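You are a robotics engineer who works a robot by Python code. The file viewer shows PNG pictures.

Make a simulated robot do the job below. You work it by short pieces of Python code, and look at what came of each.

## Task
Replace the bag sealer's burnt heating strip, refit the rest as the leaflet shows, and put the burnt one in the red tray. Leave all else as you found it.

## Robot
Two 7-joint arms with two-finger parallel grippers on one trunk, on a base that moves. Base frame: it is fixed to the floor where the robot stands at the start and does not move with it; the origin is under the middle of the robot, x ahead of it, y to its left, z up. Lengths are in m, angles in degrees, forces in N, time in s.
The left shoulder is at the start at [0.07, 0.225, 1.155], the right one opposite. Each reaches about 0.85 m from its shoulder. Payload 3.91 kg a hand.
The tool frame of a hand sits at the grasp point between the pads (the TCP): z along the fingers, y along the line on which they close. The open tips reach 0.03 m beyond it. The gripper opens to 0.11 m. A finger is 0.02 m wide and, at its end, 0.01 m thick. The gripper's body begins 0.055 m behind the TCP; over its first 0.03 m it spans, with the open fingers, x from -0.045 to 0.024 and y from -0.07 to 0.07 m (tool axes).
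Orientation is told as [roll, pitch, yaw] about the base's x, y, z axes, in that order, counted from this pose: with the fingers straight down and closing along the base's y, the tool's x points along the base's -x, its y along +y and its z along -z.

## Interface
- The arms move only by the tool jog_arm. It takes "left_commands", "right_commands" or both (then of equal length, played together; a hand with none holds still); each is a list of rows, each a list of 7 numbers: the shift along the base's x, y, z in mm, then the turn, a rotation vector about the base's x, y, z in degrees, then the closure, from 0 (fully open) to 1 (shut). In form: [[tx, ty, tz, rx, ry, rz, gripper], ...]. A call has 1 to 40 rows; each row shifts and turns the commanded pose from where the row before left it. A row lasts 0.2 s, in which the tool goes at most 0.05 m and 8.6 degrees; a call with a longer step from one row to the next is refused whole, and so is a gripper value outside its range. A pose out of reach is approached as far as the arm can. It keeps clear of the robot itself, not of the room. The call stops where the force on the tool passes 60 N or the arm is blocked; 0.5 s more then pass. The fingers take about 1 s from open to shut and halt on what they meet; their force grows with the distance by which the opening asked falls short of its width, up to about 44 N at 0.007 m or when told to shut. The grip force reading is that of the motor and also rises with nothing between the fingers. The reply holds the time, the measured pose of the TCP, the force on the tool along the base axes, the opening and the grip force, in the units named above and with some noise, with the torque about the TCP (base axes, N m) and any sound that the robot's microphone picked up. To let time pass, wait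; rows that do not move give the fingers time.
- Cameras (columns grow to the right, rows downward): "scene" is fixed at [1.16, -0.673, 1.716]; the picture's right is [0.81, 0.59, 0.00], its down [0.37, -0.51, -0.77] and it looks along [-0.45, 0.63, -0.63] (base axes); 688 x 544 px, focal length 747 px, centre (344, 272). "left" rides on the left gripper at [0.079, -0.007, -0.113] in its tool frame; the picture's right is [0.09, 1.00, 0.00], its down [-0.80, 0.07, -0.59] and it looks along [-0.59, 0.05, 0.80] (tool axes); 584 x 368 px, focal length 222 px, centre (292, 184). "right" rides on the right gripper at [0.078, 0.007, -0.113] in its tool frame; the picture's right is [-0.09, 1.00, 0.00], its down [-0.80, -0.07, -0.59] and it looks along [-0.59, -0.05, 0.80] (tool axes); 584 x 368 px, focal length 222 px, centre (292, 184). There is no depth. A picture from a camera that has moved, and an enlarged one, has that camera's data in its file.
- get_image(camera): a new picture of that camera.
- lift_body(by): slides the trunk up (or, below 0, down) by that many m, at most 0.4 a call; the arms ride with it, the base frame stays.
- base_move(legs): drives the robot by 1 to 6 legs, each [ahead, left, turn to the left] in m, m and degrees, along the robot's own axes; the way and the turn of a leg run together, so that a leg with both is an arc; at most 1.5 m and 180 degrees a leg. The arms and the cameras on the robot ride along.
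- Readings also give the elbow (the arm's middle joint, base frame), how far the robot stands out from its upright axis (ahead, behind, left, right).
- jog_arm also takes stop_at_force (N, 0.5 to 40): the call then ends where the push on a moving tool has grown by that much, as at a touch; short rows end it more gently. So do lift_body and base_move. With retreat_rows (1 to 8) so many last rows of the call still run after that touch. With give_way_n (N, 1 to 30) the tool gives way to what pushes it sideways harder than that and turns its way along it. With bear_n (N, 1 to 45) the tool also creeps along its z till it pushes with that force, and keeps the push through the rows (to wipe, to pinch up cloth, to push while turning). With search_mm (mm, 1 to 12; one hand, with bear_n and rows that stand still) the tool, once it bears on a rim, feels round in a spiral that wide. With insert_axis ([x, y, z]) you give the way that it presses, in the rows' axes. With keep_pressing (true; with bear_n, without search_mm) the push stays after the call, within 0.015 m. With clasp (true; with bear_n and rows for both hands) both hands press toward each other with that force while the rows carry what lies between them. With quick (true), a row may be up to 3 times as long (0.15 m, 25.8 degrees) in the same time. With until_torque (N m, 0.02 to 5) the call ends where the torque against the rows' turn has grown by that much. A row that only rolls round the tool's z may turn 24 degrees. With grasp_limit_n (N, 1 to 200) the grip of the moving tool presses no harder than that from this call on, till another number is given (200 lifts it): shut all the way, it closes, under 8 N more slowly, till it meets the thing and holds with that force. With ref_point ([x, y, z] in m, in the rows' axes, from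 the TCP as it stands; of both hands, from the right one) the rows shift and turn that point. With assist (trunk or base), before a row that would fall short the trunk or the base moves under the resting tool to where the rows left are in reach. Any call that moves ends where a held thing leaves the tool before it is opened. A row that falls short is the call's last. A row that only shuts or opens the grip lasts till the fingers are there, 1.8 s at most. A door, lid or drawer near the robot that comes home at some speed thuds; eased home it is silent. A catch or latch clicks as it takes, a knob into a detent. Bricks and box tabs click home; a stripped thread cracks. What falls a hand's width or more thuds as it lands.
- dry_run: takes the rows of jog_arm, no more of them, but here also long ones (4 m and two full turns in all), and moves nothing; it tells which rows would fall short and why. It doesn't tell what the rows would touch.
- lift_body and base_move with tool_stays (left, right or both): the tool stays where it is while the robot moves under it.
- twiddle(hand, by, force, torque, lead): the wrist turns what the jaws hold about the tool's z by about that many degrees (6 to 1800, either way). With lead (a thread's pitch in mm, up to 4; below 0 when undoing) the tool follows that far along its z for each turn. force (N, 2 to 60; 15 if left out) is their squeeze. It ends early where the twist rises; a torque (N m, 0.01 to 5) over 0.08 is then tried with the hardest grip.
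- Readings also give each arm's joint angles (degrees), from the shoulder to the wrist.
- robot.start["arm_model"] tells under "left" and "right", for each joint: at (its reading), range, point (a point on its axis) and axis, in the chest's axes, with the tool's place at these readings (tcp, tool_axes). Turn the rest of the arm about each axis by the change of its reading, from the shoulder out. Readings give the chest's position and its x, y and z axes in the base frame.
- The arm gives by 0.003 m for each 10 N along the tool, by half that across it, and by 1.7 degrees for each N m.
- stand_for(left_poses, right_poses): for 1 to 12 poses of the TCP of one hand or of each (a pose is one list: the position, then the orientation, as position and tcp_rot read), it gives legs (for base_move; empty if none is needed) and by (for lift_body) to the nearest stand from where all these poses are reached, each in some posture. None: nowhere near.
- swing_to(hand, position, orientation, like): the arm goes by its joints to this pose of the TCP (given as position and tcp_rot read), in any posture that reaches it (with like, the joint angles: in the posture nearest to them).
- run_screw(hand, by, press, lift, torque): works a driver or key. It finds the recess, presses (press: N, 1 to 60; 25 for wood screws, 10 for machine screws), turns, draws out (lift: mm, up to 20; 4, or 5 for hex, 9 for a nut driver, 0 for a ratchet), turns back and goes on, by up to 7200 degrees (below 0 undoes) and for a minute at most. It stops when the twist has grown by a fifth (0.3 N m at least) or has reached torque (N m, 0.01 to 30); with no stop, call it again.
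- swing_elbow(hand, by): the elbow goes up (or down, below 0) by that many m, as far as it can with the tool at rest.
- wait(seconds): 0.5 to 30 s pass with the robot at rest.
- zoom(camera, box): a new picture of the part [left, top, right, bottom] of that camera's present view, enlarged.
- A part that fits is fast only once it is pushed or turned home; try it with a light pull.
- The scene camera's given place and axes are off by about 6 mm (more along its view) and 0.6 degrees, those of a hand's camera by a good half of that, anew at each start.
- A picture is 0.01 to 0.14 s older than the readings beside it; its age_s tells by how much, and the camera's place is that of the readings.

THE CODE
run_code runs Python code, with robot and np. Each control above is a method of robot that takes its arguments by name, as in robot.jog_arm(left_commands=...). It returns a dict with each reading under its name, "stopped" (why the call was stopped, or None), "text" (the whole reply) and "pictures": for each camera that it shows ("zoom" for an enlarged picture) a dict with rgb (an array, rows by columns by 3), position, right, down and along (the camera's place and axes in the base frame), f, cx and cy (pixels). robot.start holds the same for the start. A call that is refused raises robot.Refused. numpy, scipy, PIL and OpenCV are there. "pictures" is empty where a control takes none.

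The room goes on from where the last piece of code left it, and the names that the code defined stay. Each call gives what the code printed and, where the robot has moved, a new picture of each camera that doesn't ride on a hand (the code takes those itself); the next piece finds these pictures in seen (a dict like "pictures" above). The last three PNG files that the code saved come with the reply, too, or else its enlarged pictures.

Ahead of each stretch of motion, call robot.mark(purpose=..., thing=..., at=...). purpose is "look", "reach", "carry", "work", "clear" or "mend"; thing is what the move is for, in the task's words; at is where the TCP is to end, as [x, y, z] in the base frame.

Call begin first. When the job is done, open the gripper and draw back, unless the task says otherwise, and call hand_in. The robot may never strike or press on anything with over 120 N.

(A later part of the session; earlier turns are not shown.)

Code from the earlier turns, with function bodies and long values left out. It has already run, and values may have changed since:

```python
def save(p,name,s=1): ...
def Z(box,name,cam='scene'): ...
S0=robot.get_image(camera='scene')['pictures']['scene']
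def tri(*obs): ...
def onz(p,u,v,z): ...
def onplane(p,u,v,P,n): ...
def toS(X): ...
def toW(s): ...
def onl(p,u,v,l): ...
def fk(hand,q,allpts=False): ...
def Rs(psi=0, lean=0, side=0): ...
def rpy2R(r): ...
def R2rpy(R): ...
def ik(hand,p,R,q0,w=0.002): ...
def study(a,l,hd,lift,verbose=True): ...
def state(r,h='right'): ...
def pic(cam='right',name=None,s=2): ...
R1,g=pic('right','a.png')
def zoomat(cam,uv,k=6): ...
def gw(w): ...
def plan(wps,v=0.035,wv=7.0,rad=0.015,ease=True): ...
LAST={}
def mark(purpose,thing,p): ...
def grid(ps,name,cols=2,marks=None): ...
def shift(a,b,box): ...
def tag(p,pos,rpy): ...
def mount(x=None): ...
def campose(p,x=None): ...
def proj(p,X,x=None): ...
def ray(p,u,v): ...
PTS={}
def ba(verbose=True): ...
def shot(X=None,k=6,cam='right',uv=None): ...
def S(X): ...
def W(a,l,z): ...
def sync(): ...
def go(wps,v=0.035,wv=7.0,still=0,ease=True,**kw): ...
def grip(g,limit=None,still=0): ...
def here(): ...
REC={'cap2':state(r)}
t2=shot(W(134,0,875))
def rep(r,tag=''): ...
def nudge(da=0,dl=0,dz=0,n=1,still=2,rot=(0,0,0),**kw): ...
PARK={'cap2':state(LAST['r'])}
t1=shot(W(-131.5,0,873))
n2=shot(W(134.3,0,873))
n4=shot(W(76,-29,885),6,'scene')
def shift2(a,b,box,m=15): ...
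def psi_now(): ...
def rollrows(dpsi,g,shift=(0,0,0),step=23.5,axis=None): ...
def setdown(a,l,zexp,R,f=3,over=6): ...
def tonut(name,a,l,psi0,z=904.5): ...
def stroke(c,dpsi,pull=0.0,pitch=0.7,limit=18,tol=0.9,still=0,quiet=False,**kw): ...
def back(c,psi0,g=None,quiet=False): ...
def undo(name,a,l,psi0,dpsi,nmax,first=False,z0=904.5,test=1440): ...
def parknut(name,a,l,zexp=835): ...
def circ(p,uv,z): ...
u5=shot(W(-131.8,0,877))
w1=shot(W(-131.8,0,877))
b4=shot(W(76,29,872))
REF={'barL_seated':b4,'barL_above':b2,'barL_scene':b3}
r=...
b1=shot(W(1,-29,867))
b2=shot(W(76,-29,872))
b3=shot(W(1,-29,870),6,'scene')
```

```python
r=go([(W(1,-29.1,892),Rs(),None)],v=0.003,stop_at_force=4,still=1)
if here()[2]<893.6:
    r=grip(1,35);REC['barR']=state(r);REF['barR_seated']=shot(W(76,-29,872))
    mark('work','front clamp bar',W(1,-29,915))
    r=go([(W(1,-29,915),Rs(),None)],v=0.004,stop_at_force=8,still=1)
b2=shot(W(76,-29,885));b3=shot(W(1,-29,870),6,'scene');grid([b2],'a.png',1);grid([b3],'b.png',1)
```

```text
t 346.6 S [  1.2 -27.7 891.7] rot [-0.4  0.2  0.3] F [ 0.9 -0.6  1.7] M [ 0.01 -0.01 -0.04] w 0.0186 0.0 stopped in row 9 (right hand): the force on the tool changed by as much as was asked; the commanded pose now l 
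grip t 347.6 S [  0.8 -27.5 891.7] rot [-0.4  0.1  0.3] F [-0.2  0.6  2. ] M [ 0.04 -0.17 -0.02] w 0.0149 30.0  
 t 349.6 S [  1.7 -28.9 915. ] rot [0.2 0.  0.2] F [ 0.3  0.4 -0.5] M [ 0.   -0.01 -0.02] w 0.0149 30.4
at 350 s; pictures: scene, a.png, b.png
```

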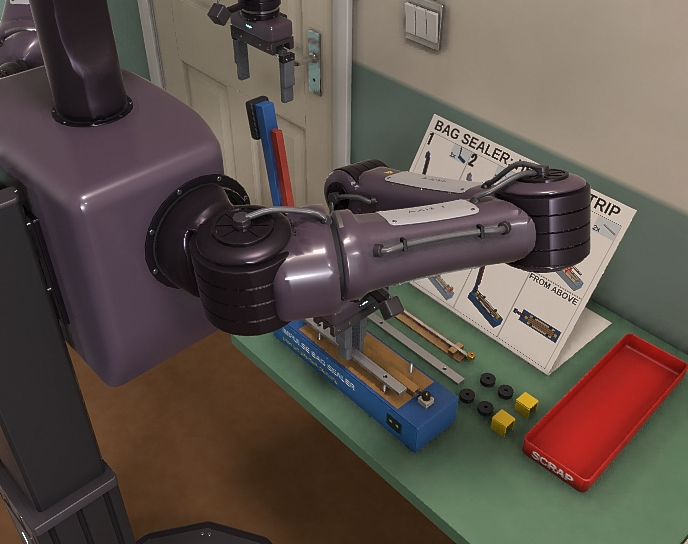

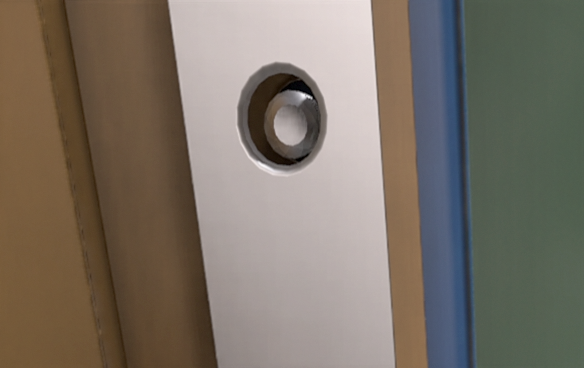

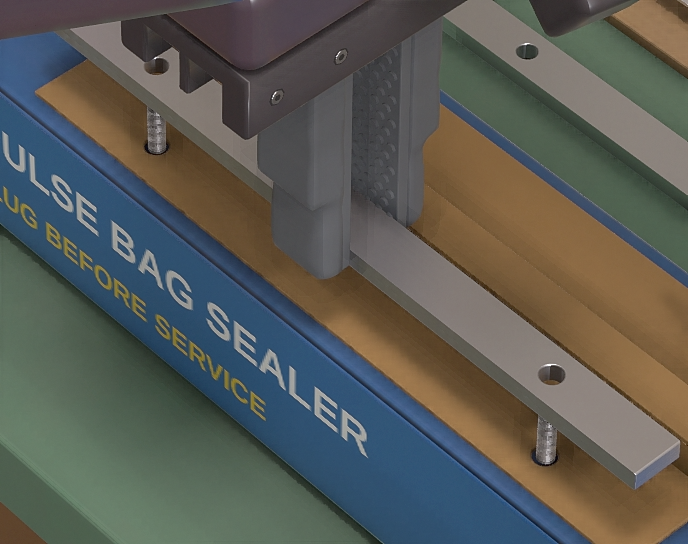

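```python
mark('carry','front clamp bar',W(1,82,830))
r=go([(W(1,-15,923),Rs(),None),(W(1,45,924),None,None),(W(1,77,905),None,None),(W(1,82,875),None,None),(W(1,82,837),None,None)],v=[.02,.035,.03,.025,.018])
r=setdown(1,82,831,Rs())
b2=shot(W(76,82,805),3);b3=shot(W(1,82,805),3,'scene');grid([b2],'a.png',1);grid([b3],'b.png',1)
```

```text
t 351.8 S [ -0.2  81.5 837. ] rot [ 0.   0.1 -0.4] F [ 0.2 -1.   0.3] M [ 0.01  0.03 -0.02] w 0.0149 30.1  
 t 353.8 S [  1.1  81.7 830.7] rot [ 0.   0.2 -0.4] F [-0.8  0.  -1.4] M [ 0.04 -0.01  0.04] w 0.0149 30.5 stopped in row 7 (right hand): the force on the tool changed by as much as was asked; the commanded pose now l
at 354 s; pictures: scene, a.png, b.png
```

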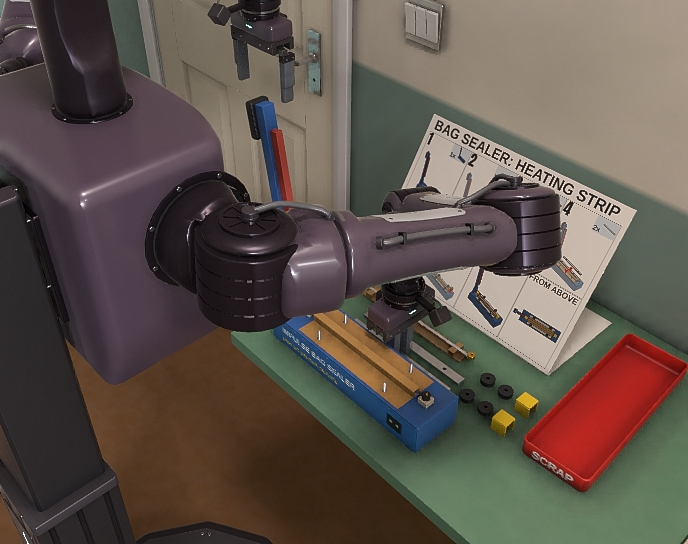

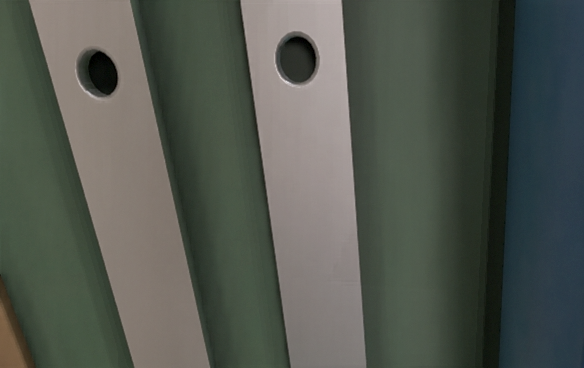

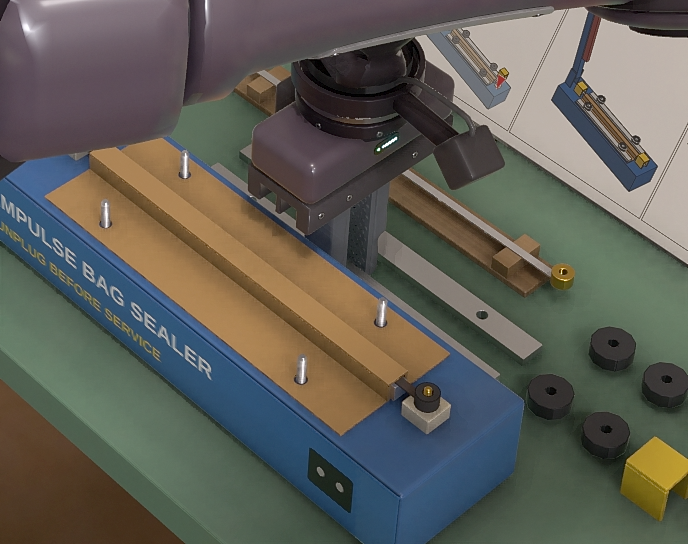

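```python
PARK['barR']=state(LAST['r'])
mark('clear','front clamp bar',W(1,82,860))
r=grip(gw(.021))
mark('reach','cover cloth',W(1,0,894))
r=go([(W(1,81.7,860),Rs(),None),(W(1,76,912),None,None),(W(1,45,925),None,gw(.024)),(W(1,5,921),None,None),(W(1,0,910),None,None),(W(1,0,894.5),None,None)],v=[.02,.035,.035,.03,.012,.006],still=2)
b1=shot(W(1,0,872));b2=shot(W(76,-29,872));b4=shot(W(76,29,872));b3=shot(W(1,0,870),4,'scene');grid([b1,b4,b2],'a.png',2,marks=[PTS['sR2'],PTS['sL2'],W(1,7,872.8),W(1,-7,872.8)]);grid([b3],'b.png',1)
```

```text
grip t 354.9 S [  1.4  82.  829.9] rot [-0.2 -0.1  0.1] F [0.  0.3 0.5] M [-0.01 -0.    0.  ] w 0.0208 0.0  
 t 357.5 S [  0.5  -0.8 894.7] rot [-0.2 -0.   0.1] F [-0.1  0.4  0.8] M [0.02 0.02 0.02] w 0.024 0.1
at 358 s; pictures: scene, a.png, b.png
```

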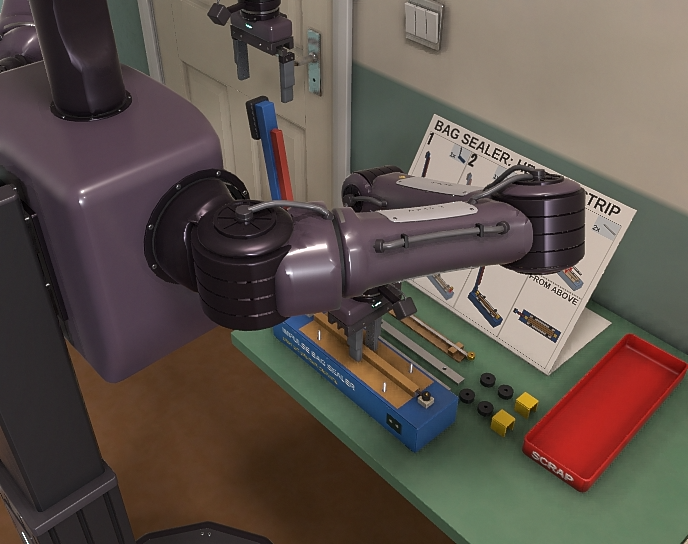

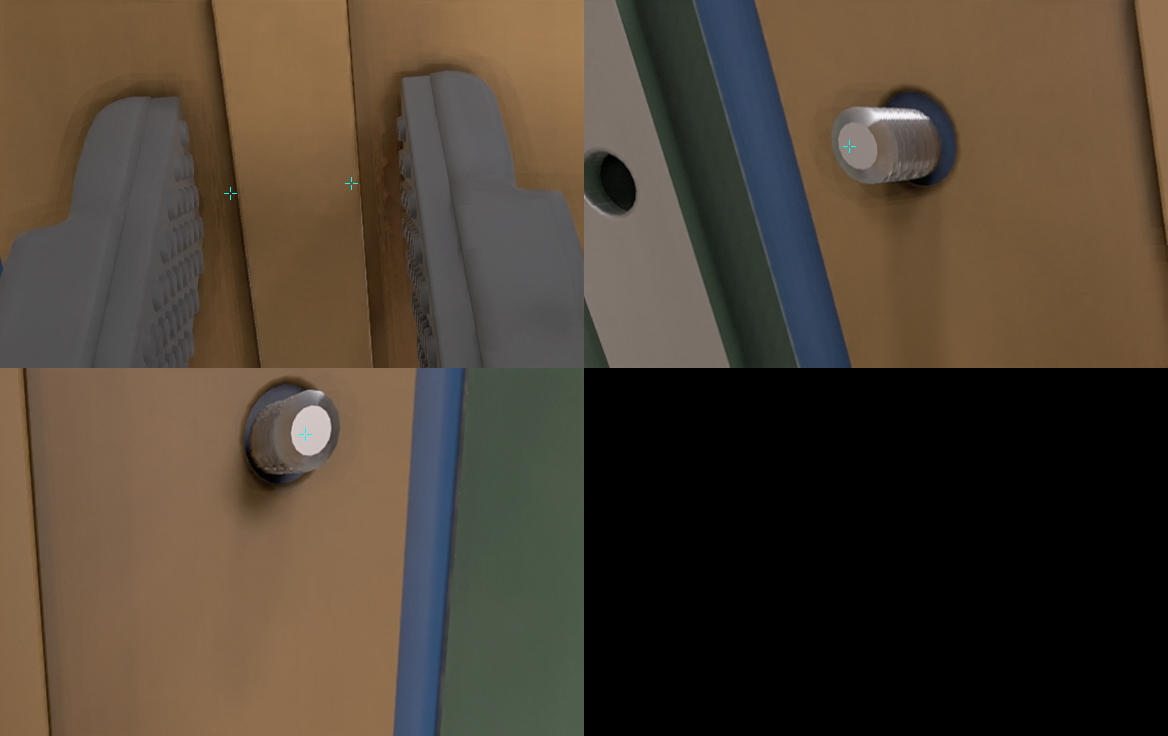

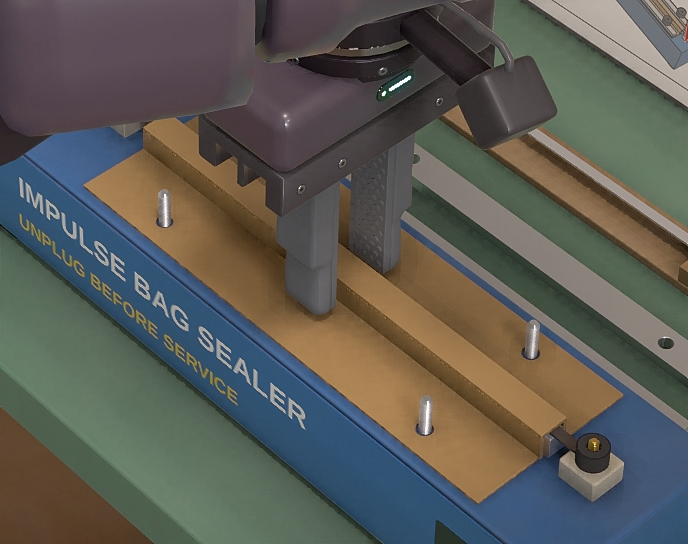

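```python
r=grip(1,22);REC['cloth']=state(r);REF['cloth_seated']=(shot(W(76,29,872)),shot(W(76,-29,872)))
mark('work','cover cloth',W(1,0,920))
a0,l0,z0=here()
r=go([(W(a0,l0,920),Rs(),None)],v=0.004,stop_at_force=6,still=2)
b2=shot(W(76,-29,885));b4=shot(W(76,29,885));b3=shot(W(1,0,870),4,'scene');grid([b4,b2],'a.png',2);grid([b3],'b.png',1)
```

```text
grip t 358.7 S [  0.5  -1.  894.7] rot [0.1 0.2 0.1] F [-0.2  0.2  1.3] M [ 0.04 -0.03 -0.03] w 0.0132 18.7  
 t 360.9 S [  2.1   0.4 919.9] rot [ 0.   0.2 -0.5] F [-0.3  0.4 -0.4] M [-0.04 -0.02 -0.03] w 0.0132 18.7
at 361 s; pictures: scene, a.png, b.png
```

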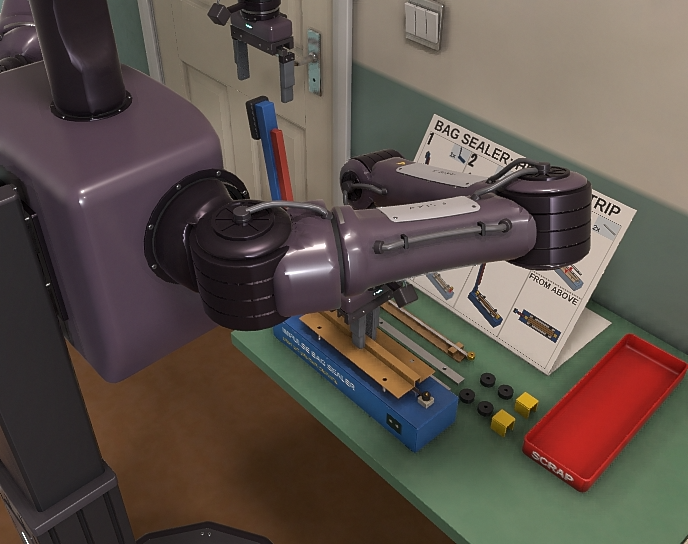

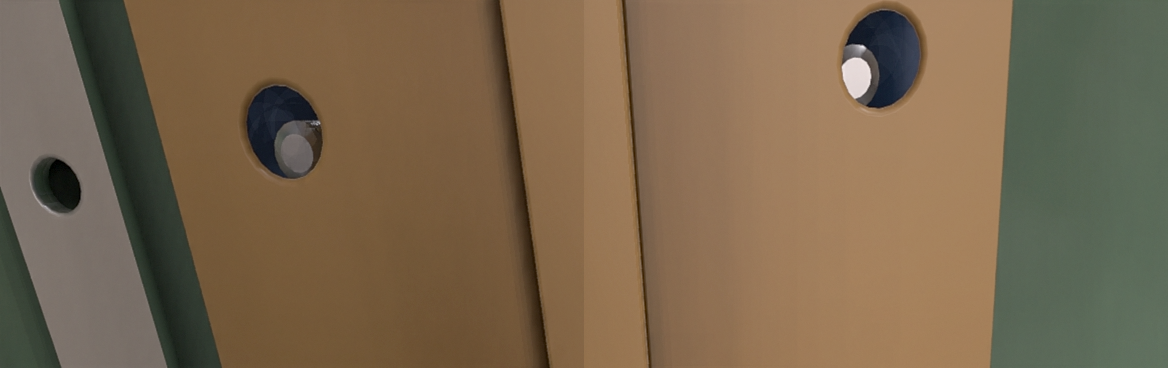

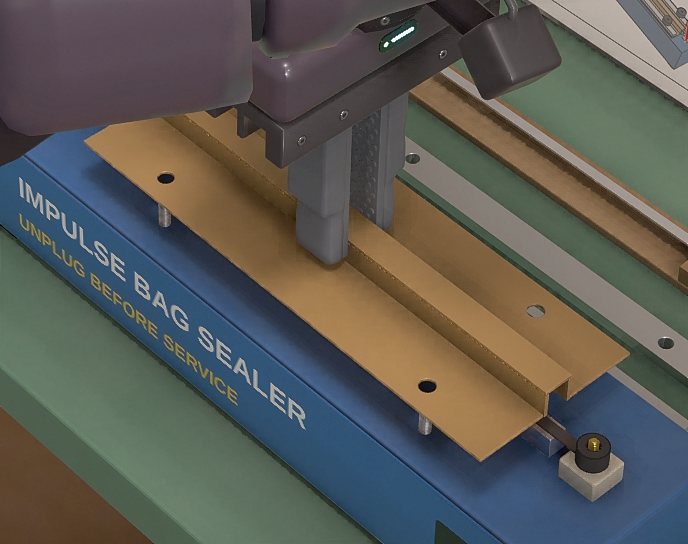

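```python
REF['cloth_above']=(b4,b2,b3)
mark('carry','cover cloth',W(305,-5,834))
wp=[(W(25,0,930),Rs(),None),(W(280,-5,930),None,None),(W(303,-5,912),None,None),(W(305,-5,875),None,None),(W(305,-5,840),None,None)]
sync();print(robot.dry_run(right_commands=plan(wp)[0])['text'])
r=go(wp,v=[.02,.04,.025,.025,.018])
r=setdown(305,-5,834,Rs())
b2=shot(k=1);b3=shot(W(305,-5,805),3,'scene');save(b2,'a.png',2);grid([b3],'b.png',1)
```

```text
every row is in reach
 t 364.8 S [303.   -5.5 840.4] rot [ 0.1 -0.3  0. ] F [ 0.4 -0.5 -1.5] M [ 0.03  0.02 -0.02] w 0.0132 19.1  
 t 366.5 S [303.6  -5.6 835.5] rot [ 0.1 -0.2  0.1] F [-0.2 -0.6  1.4] M [-0.    0.06 -0.01] w 0.0132 18.4 stopped in row 6 (right hand): the force on the tool changed by as much as was asked; the commanded pose now l
at 366 s; pictures: scene, a.png, b.png
```

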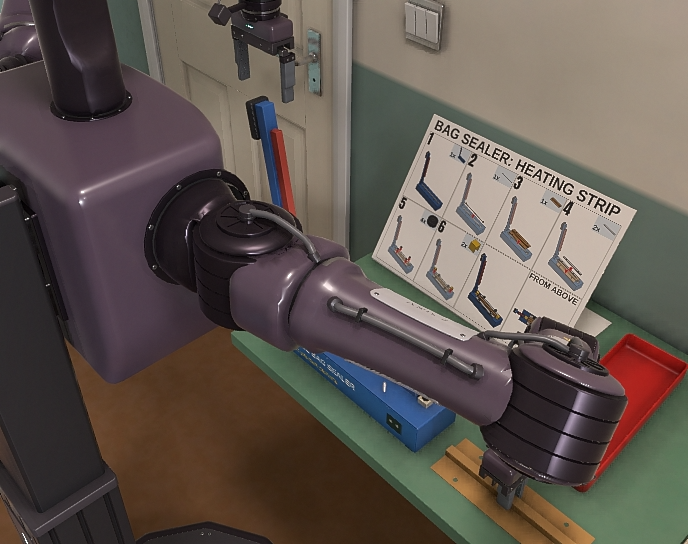

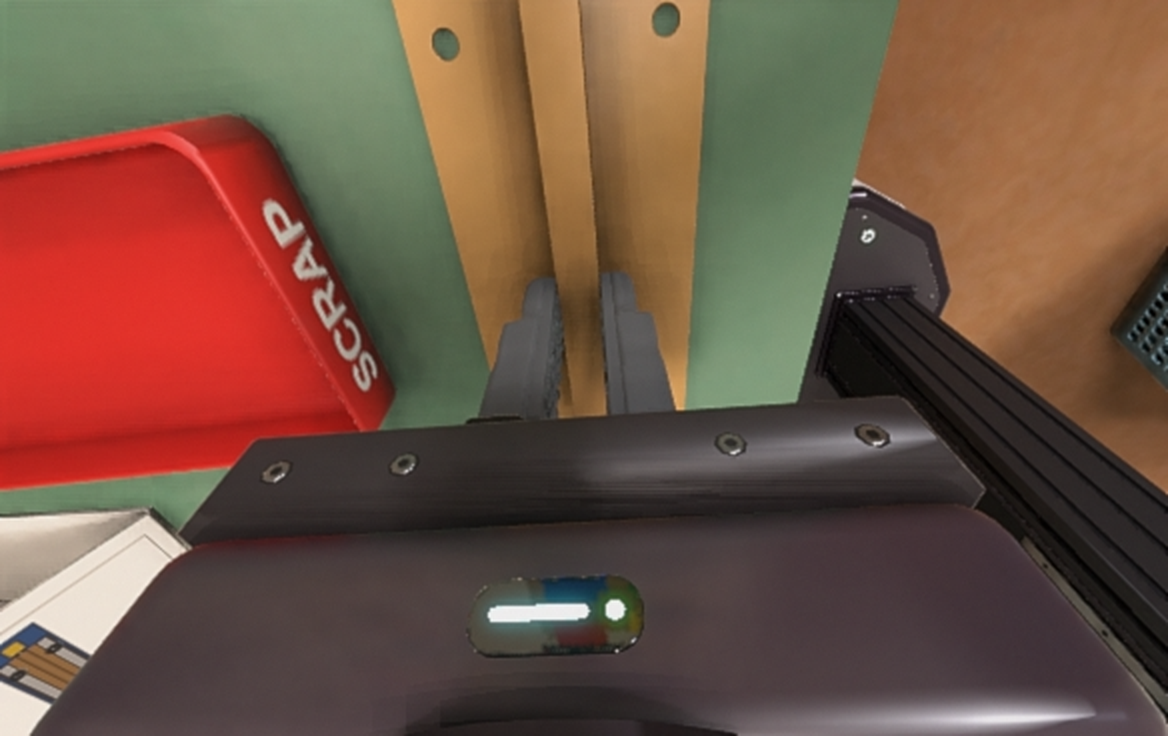

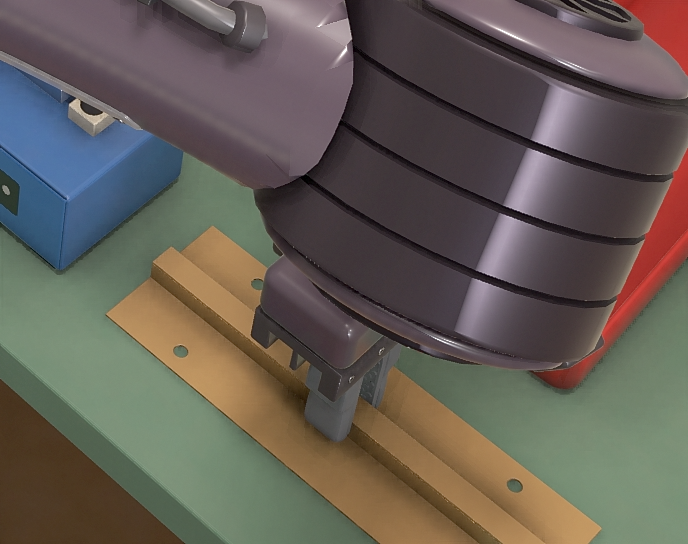

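```python
PARK['cloth']=state(LAST['r']);REF['cloth_table']=(shot(W(379,24,802)),shot(W(379,-34,802)))
mark('clear','cover cloth',W(303,-5,865))
r=grip(gw(.024))
mark('reach','burnt heating strip',W(134,0,902))
r=go([(W(303.6,-5.6,862),Rs(),None),(W(270,-4,925),None,None),(W(170,0,945),None,None),(W(136,0,940),None,None)],v=[.02,.035,.04,.025],still=2)
b1=shot(k=1);b3=shot(W(1,0,870),3.2,'scene');b2=shot(W(20,0,870),6,'scene');save(b1,'a.png',2);grid([b3],'b.png',1);grid([b2],'c.png',1)
```

```text
grip t 367.3 S [304.9  -6.1 836.2] rot [-0.1 -0.2  0.1] F [0.7 0.7 0.8] M [0.03 0.05 0.  ] w 0.0244 0.2  
 t 370.3 S [136.3   0.9 940. ] rot [-0.1 -0.3  0.1] F [ 0.3  0.1 -0.8] M [-0.01  0.01  0.01] w 0.0244 0.0
at 370 s; pictures: scene, a.png, b.png, c.png
```

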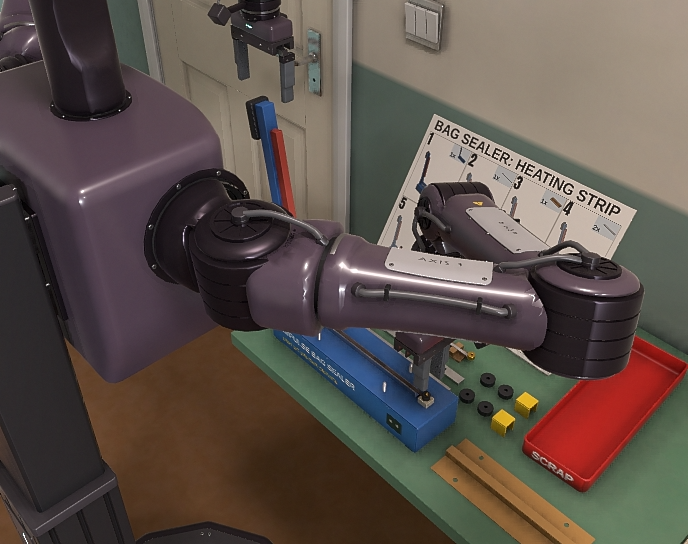

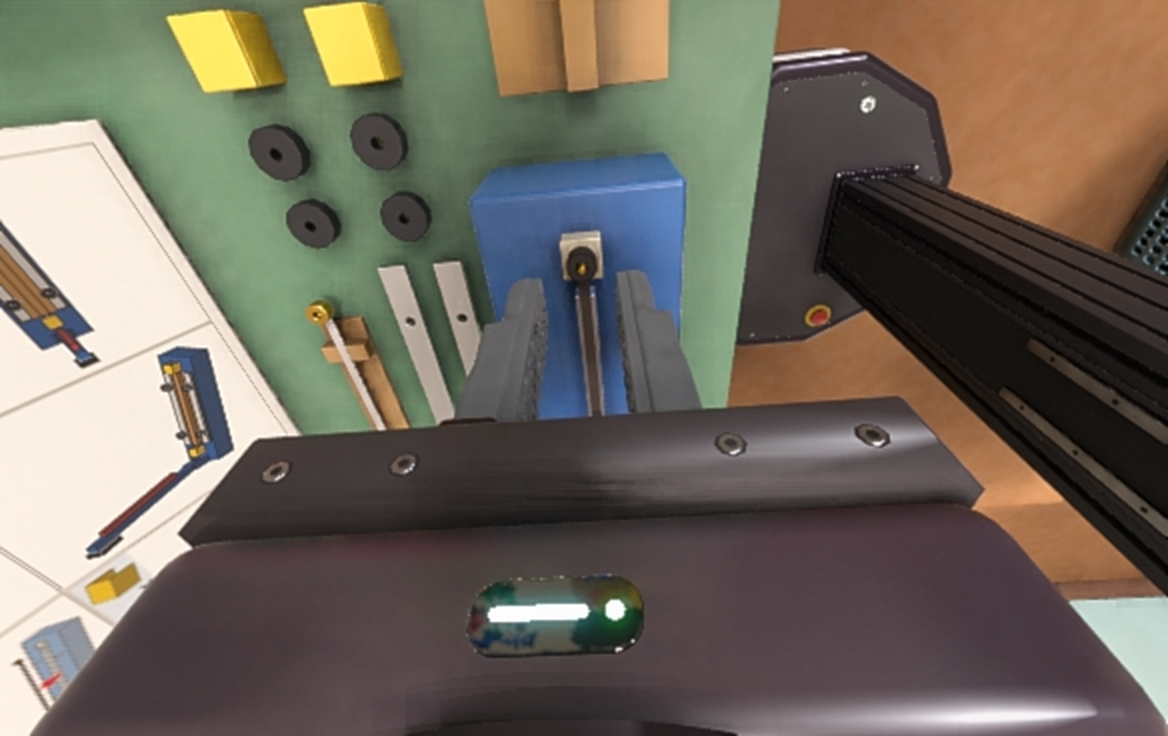

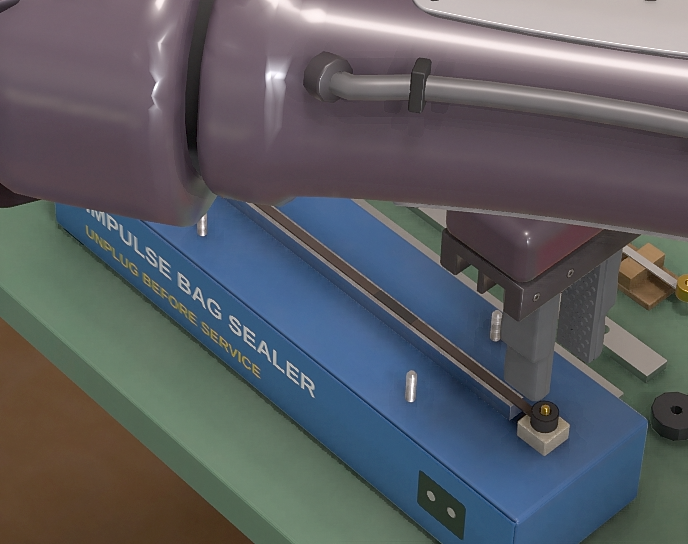

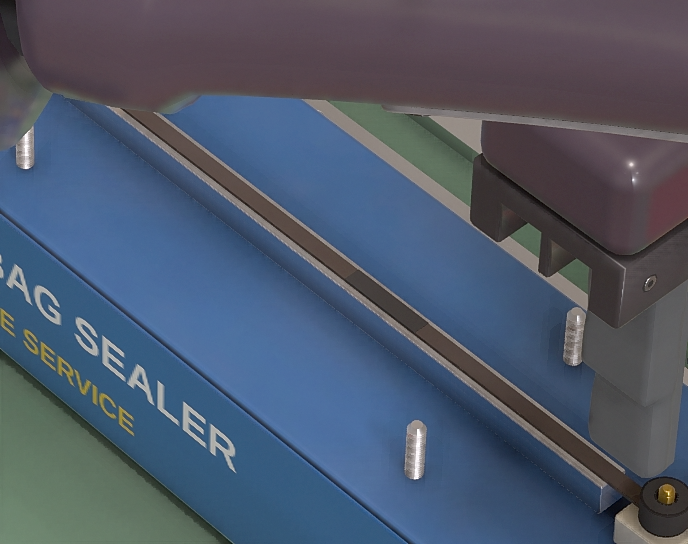

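```python
x1=shot(W(134,0,877));grid([x1],'a.png',1,marks=[PTS['post2'],W(134.2,0,878.5),W(134.2,0,870.3)])
print(S(tri((n2,872-584,182),(t2,295,186),(n4,594,363))[0]),S(tri((w1,293,184),(u5,299,546-368),(t1,292,217))[0]))
r=go([(W(134.2,0,915),Rs(),gw(.022)),(W(134.2,0,902),None,None)],v=[.012,.004],stop_at_force=4,still=1)
x2=shot(W(134,0,877));b2=shot(W(134,0,875),6,'scene');grid([x2],'b.png',1,marks=[PTS['post2']]);grid([b2],'c.png',1)
```

```text
[134.88  -0.47 879.54] [-132.07    0.07  878.5 ]
 t 372.5 S [133.5  -0.8 901.3] rot [0.2 0.2 0.1] F [ 0.2  0.  -0.4] M [ 0.   -0.01  0.01] w 0.0224 0.1
at 373 s; pictures: scene, a.png, b.png, c.png
```

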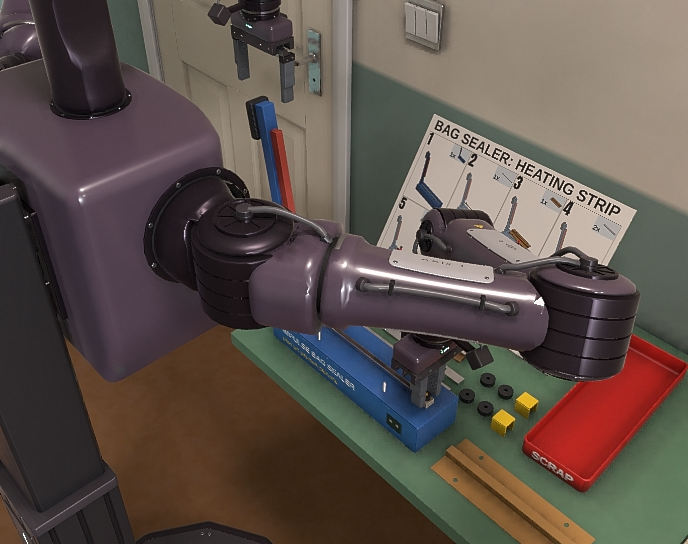

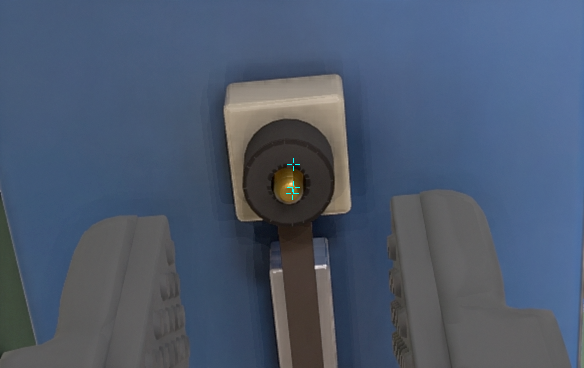

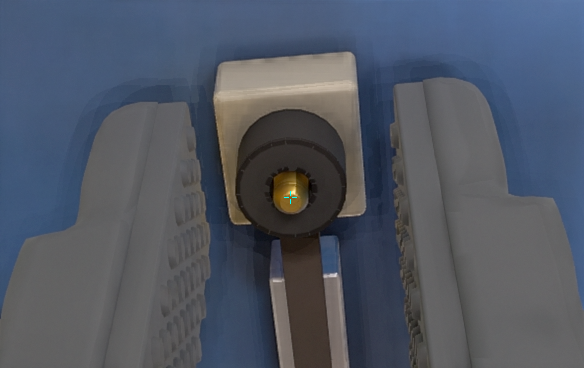

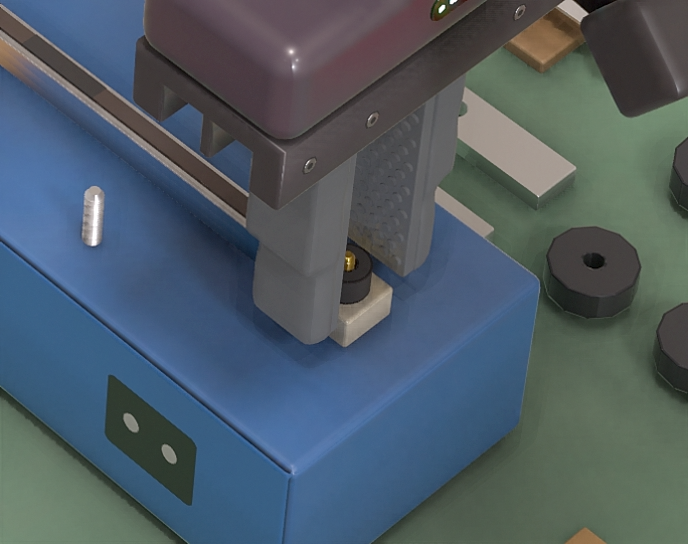

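```python
r=grip(1,45);REC['burnt']=state(r)
if r['right_grip_width']<0.0135:
    a0,l0,z0=here()
    mark('work','burnt heating strip',W(a0,l0,935))
    r=go([(W(134,0,935),Rs(),None)],v=0.004,stop_at_force=6,still=2)
x3=shot(W(110,0,895),3);b2=shot(W(20,0,885),3.2,'scene');grid([x3],'a.png',1);grid([b2],'b.png',1)
```

```text
grip t 373.5 S [133.2   0.6 900.8] rot [0.1 0.1 0.1] F [0.  0.4 0.3] M [-0.03 -0.02  0.01] w 0.0116 44.0  
 t 376.4 S [134.5  -2.2 936.1] rot [0.2 0.1 0.1] F [ 0.3 -0.   0.4] M [ 0.02 -0.02 -0.02] w 0.0116 44.3
at 376 s; pictures: scene, a.png, b.png
```

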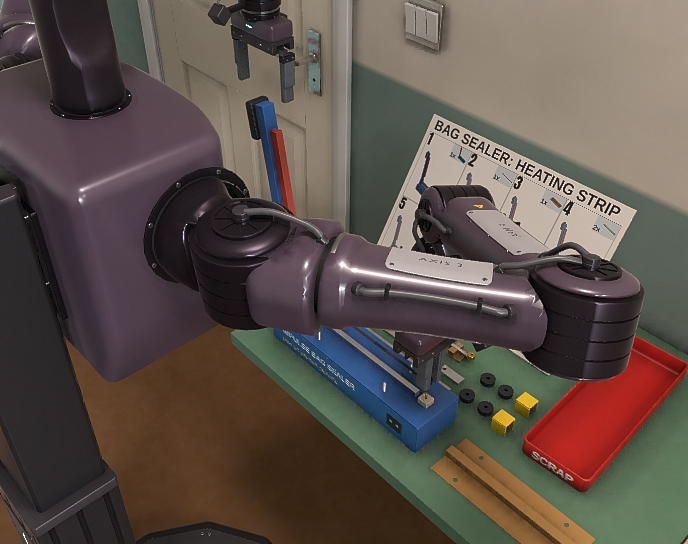

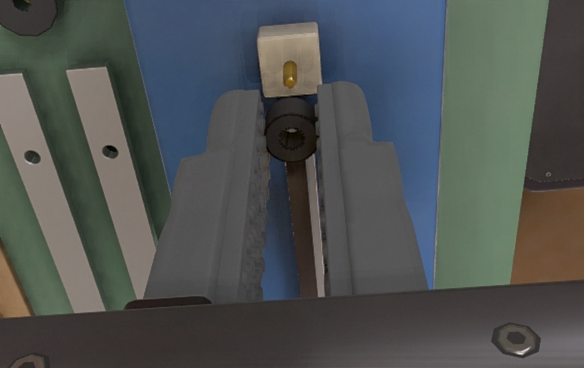

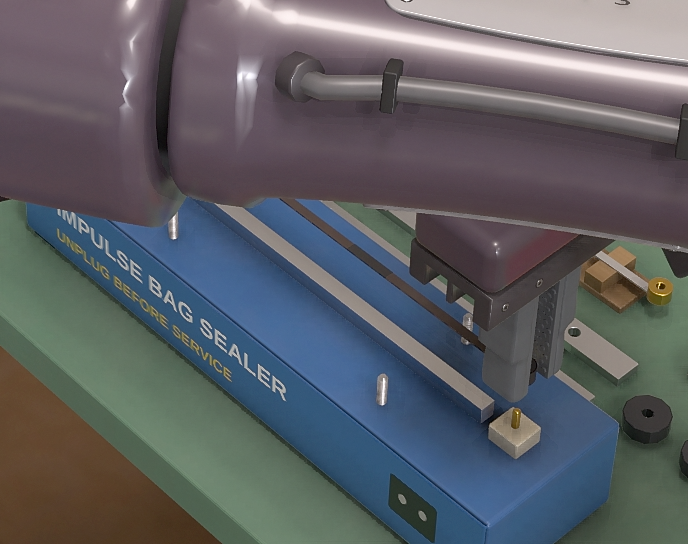

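```python
print([onl(b2,u,v,-.002)*1000 for u,v in [(285,200),(370,263),(478,343)]])
x4=shot(W(134,0,875));REF['post2_bare']=x4
T=shot(k=1,cam='scene')
for p,u,v in [(R1,130,60),(R1,193,50),(R1,241,197),(R1,201,201)]: print([S(onz(p,u,v,z)) for z in (.83,)])
print(S(tri((R1,130,60),(S0,585,481))[0]),S(tri((R1,193,50),(S0,524,441))[0]))
path=[(134,-2,936,0),(190,-5,938,0),(290,-5,935,-35),(310,25,925,-72),(310,90,895,-86.8),(310,104,860,-86.8)]
for i in range(len(path)-1):
    for t in np.linspace(0,1,5):
        a,l,z,ps=np.array(path[i])*(1-t)+np.array(path[i+1])*t
        e=np.array([a-273*np.cos(np.radians(ps)),l-273*np.sin(np.radians(ps)),z-31]);print(e.round(0),'leaf gap',round(240+(e[2]-800)*.43-e[1]) if e[0]<205 else '-',end=' | ')
    print()
wp=[(W(a,l,z),Rs(ps),None) for a,l,z,ps in path[1:]]+[(W(310,104,834),None,None)]
sync();print(robot.dry_run(right_commands=plan(wp,v=.03,wv=5)[0])['text'])
```

```text
[array([-20.3874,  -2.    , 906.7069]), array([ 38.9866,  -2.    , 907.4027]), array([109.6   ,  -2.    , 908.2599])]
[array([366.96,  81.41, 830.  ])]
[array([256.64,  74.98, 830.  ])]
[array([243.04, 389.38, 830.  ])]
[array([345.76, 394.75, 830.  ])]
[365.81  80.91 831.11] [261.41  77.24 822.51]
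[-139.   -2.  905.] leaf gap 287 | [-125.   -3.  906.] leaf gap 288 | [-111.   -4.  906.] leaf gap 289 | [-97.  -4. 906.] leaf gap 290 | [-83.  -5. 907.] leaf gap 291 | 
[-83.  -5. 907.] leaf gap 291 | [-55.  37. 906.] leaf gap 249 | [-20.  77. 906.] leaf gap 208 | [ 20. 116. 905.] leaf gap 169 | [ 66. 152. 904.] leaf gap 133 | 
[ 66. 152. 904.] leaf gap 133 | [ 99. 193. 902.] leaf gap 91 | [138. 229. 899.] leaf gap 53 | [180. 260. 896.] leaf gap 21 | [226. 285. 894.] leaf gap - | 
[226. 285. 894.] leaf gap - | [243. 306. 886.] leaf gap - | [260. 326. 879.] leaf gap - | [277. 345. 872.] leaf gap - | [295. 363. 864.] leaf gap - | 
[295. 363. 864.] leaf gap - | [295. 366. 855.] leaf gap - | [295. 370. 846.] leaf gap - | [295. 373. 838.] leaf gap - | [295. 377. 829.] leaf gap - | 
every row is in reach
at 376 s; pictures: scene, 366_zoom.png
```

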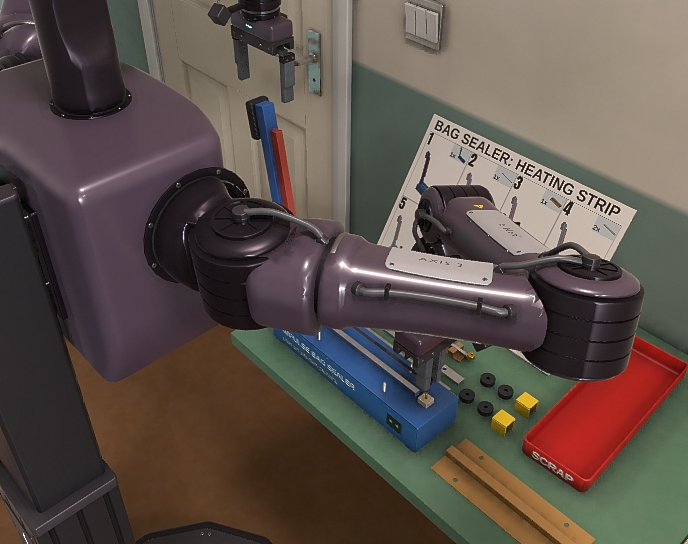

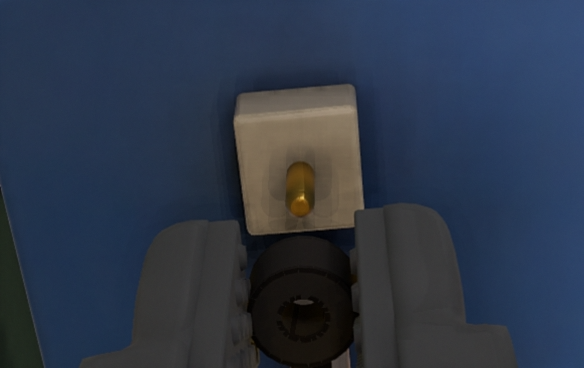

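```python
mark('carry','burnt heating strip',W(311,104,834))
path=[(190,-5,938,0),(290,-15,938,-35),(312,-10,935,-75),(312,50,915,-86.8),(311,98,888,-86.8),(311,104,868,-86.8)]
r=go([(W(a,l,z),Rs(ps),None) for a,l,z,ps in path],v=[.03,.03,.03,.03,.025,.015],wv=6,still=1)
x3=shot(k=1);b2=shot(W(305,235,820),2.5,'scene');save(x3,'a.png',2);grid([b2],'b.png',1);print(r['right_joint angles'])
```

```text
t 381.6 S [310.7 105.  868.8] rot [ -0.2   0.3 -87. ] F [-0.1  0.8 -0.3] M [-0.    0.01  0.02] w 0.0116 43.8  
[87.3, 65.2, -113.6, 87.0, -63.5, 0.2, 110.1]
at 382 s; pictures: scene, a.png, b.png
```

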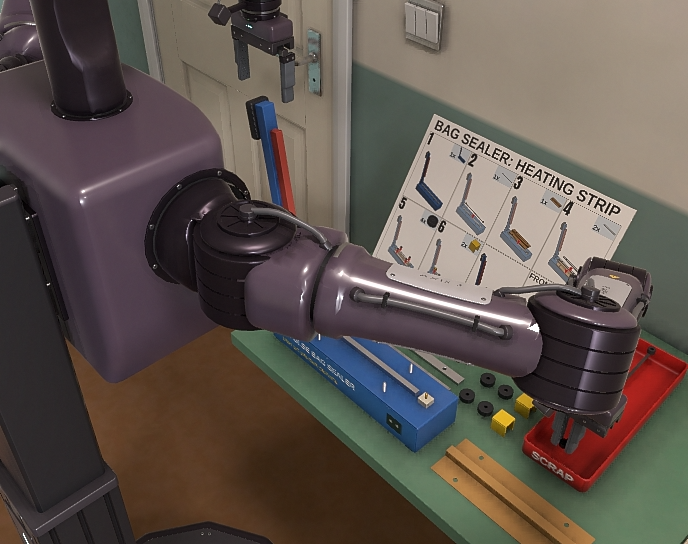

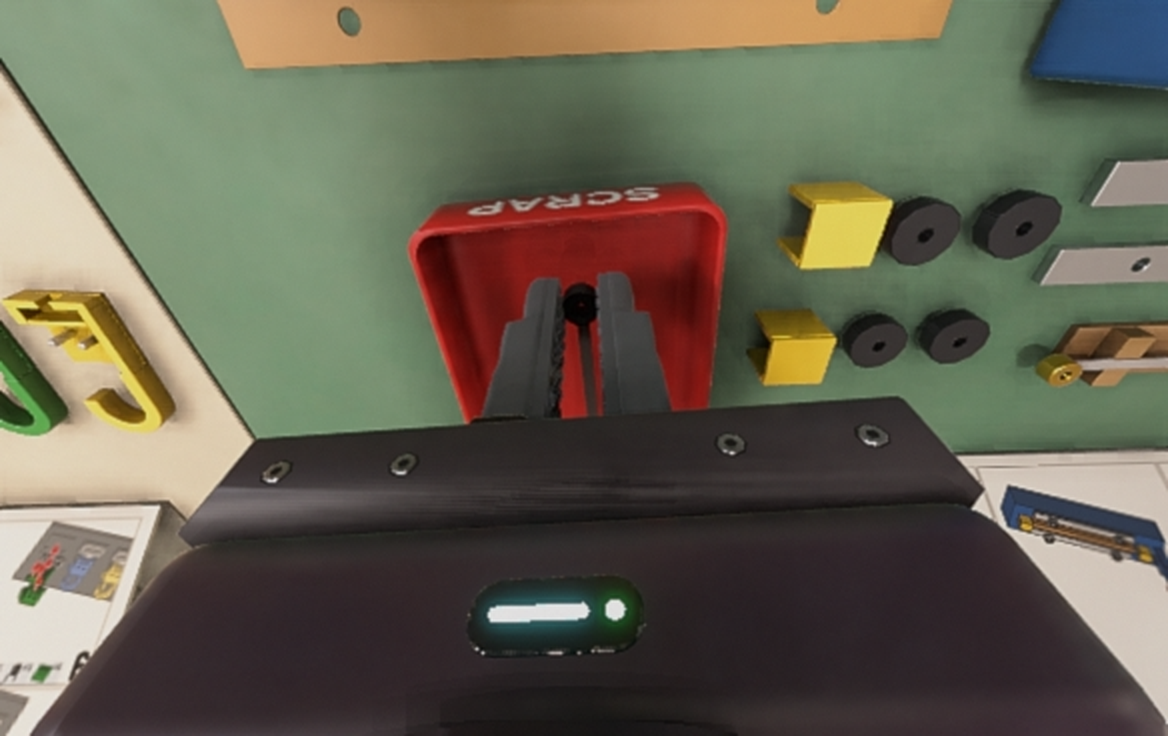

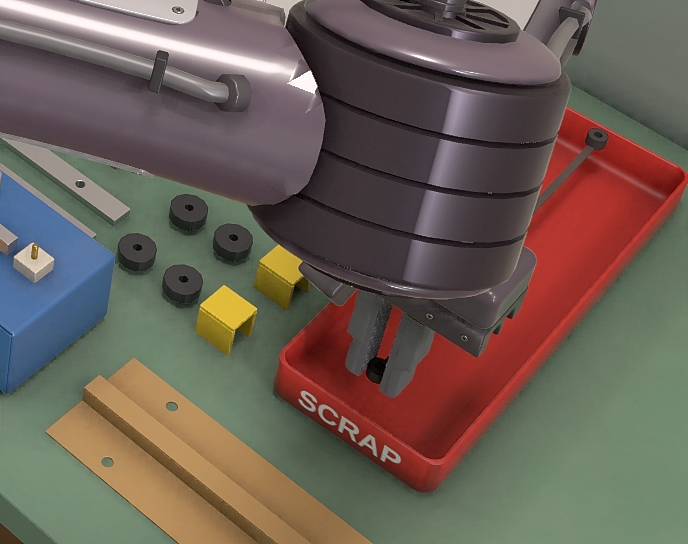

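```python
print('near',S(onz(x3,285,110,.828)),S(tri((x3,208,121),(b2,435,466))[0]),S(tri((x3,359,105),(b2,284,353))[0]))
print('far rim',[S(onz(b2,u,v,.826)) for u,v in [(575,112),(640,150),(680,176)]],'eye',S(onz(b2,597,135,.843)))
r=go([(W(311,101.5,855),Rs(-86.8),None),(W(311,101.5,841),None,None)],v=.008,stop_at_force=4)
if not r['stopped']: r=setdown(311,101.5,833,Rs(-86.8),f=2.5)
b2=shot(W(305,235,820),2.5,'scene');grid([b2],'b.png',1);x3=shot(W(311,102,808),3);grid([x3],'a.png',1)
```

```text
near [313.33  80.17 828.  ] [367.3   84.77 827.74] [266.76  74.61 841.17]
far rim [array([269.82, 396.82, 826.  ]), array([317.85, 396.58, 826.  ]), array([347.57, 394.26, 826.  ])] eye [297.1  369.59 843.  ]
 t 383.5 S [311.  102.  839.5] rot [  0.2   0.2 -87. ] F [ 0.2 -0.1 -0.5] M [-0.03  0.01  0.03] w 0.0116 44.1  
 t 385.3 S [311.6 101.1 835.3] rot [  0.2   0.1 -86.9] F [ 0.5 -0.9  0.3] M [-0.    0.05  0.01] w 0.0116 44.3 stopped in row 7 (right hand): the force on the tool changed by as much as was asked; the commanded pose now l
at 385 s; pictures: scene, b.png, a.png
```

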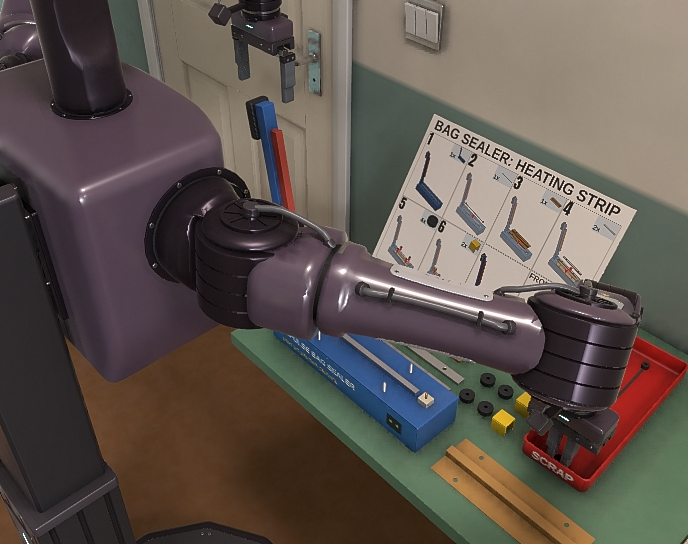

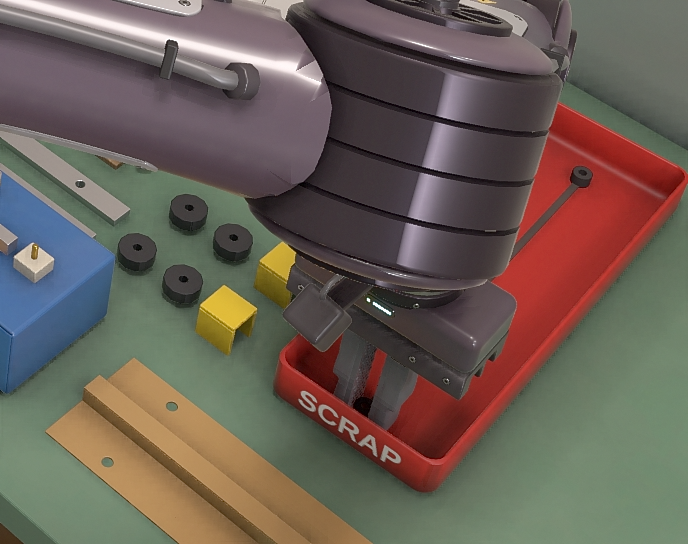

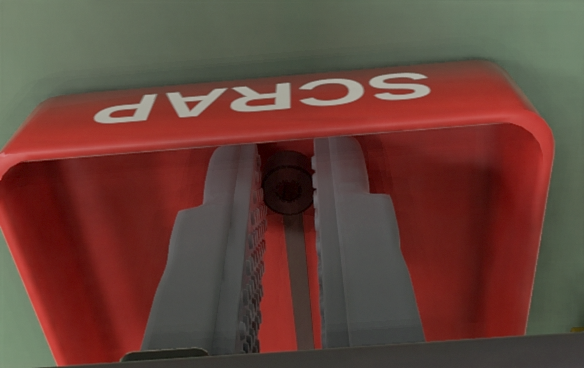

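```python
mark('clear','burnt heating strip',W(311,101,875))
r=grip(gw(.022))
mark('reach','new heating strip',W(20,160,841))
r=go([(W(311.6,101,875),Rs(-86.8),None),(W(270,108,900),Rs(-68),None),(W(90,150,895),Rs(-10),gw(.016)),(W(28,160,878),Rs(0),None),(W(20,160,866),None,None),(W(20,160,857),None,None)],v=[.02,.035,.04,.03,.015,.008],wv=8,still=3)
y1=shot(W(20,160,813));y2=shot(W(93.7,160.2,820.8));y3=shot(W(55,160,813));b2=shot(W(20,160,815),5,'scene');grid([y1,y2,y3],'a.png',2,marks=[PTS['eye2'],W(20,160,813)]);grid([b2],'b.png',1);print(r['right_joint angles'])
```

```text
grip t 386.1 S [311.3 101.3 835.3] rot [  0.2   0.  -86.9] F [-0.7  0.1  0.3] M [-0.03 -0.03 -0.02] w 0.0215 0.0  
 t 391.2 S [ 19.3 159.8 855. ] rot [-0.1 -0.3  0.3] F [ 0.  -0.7 -0.3] M [0.03 0.01 0.01] w 0.0159 0.1  
[86.9, 21.4, -116.6, 77.3, -62.4, 2.7, 58.1]
at 391 s; pictures: scene, a.png, b.png
```

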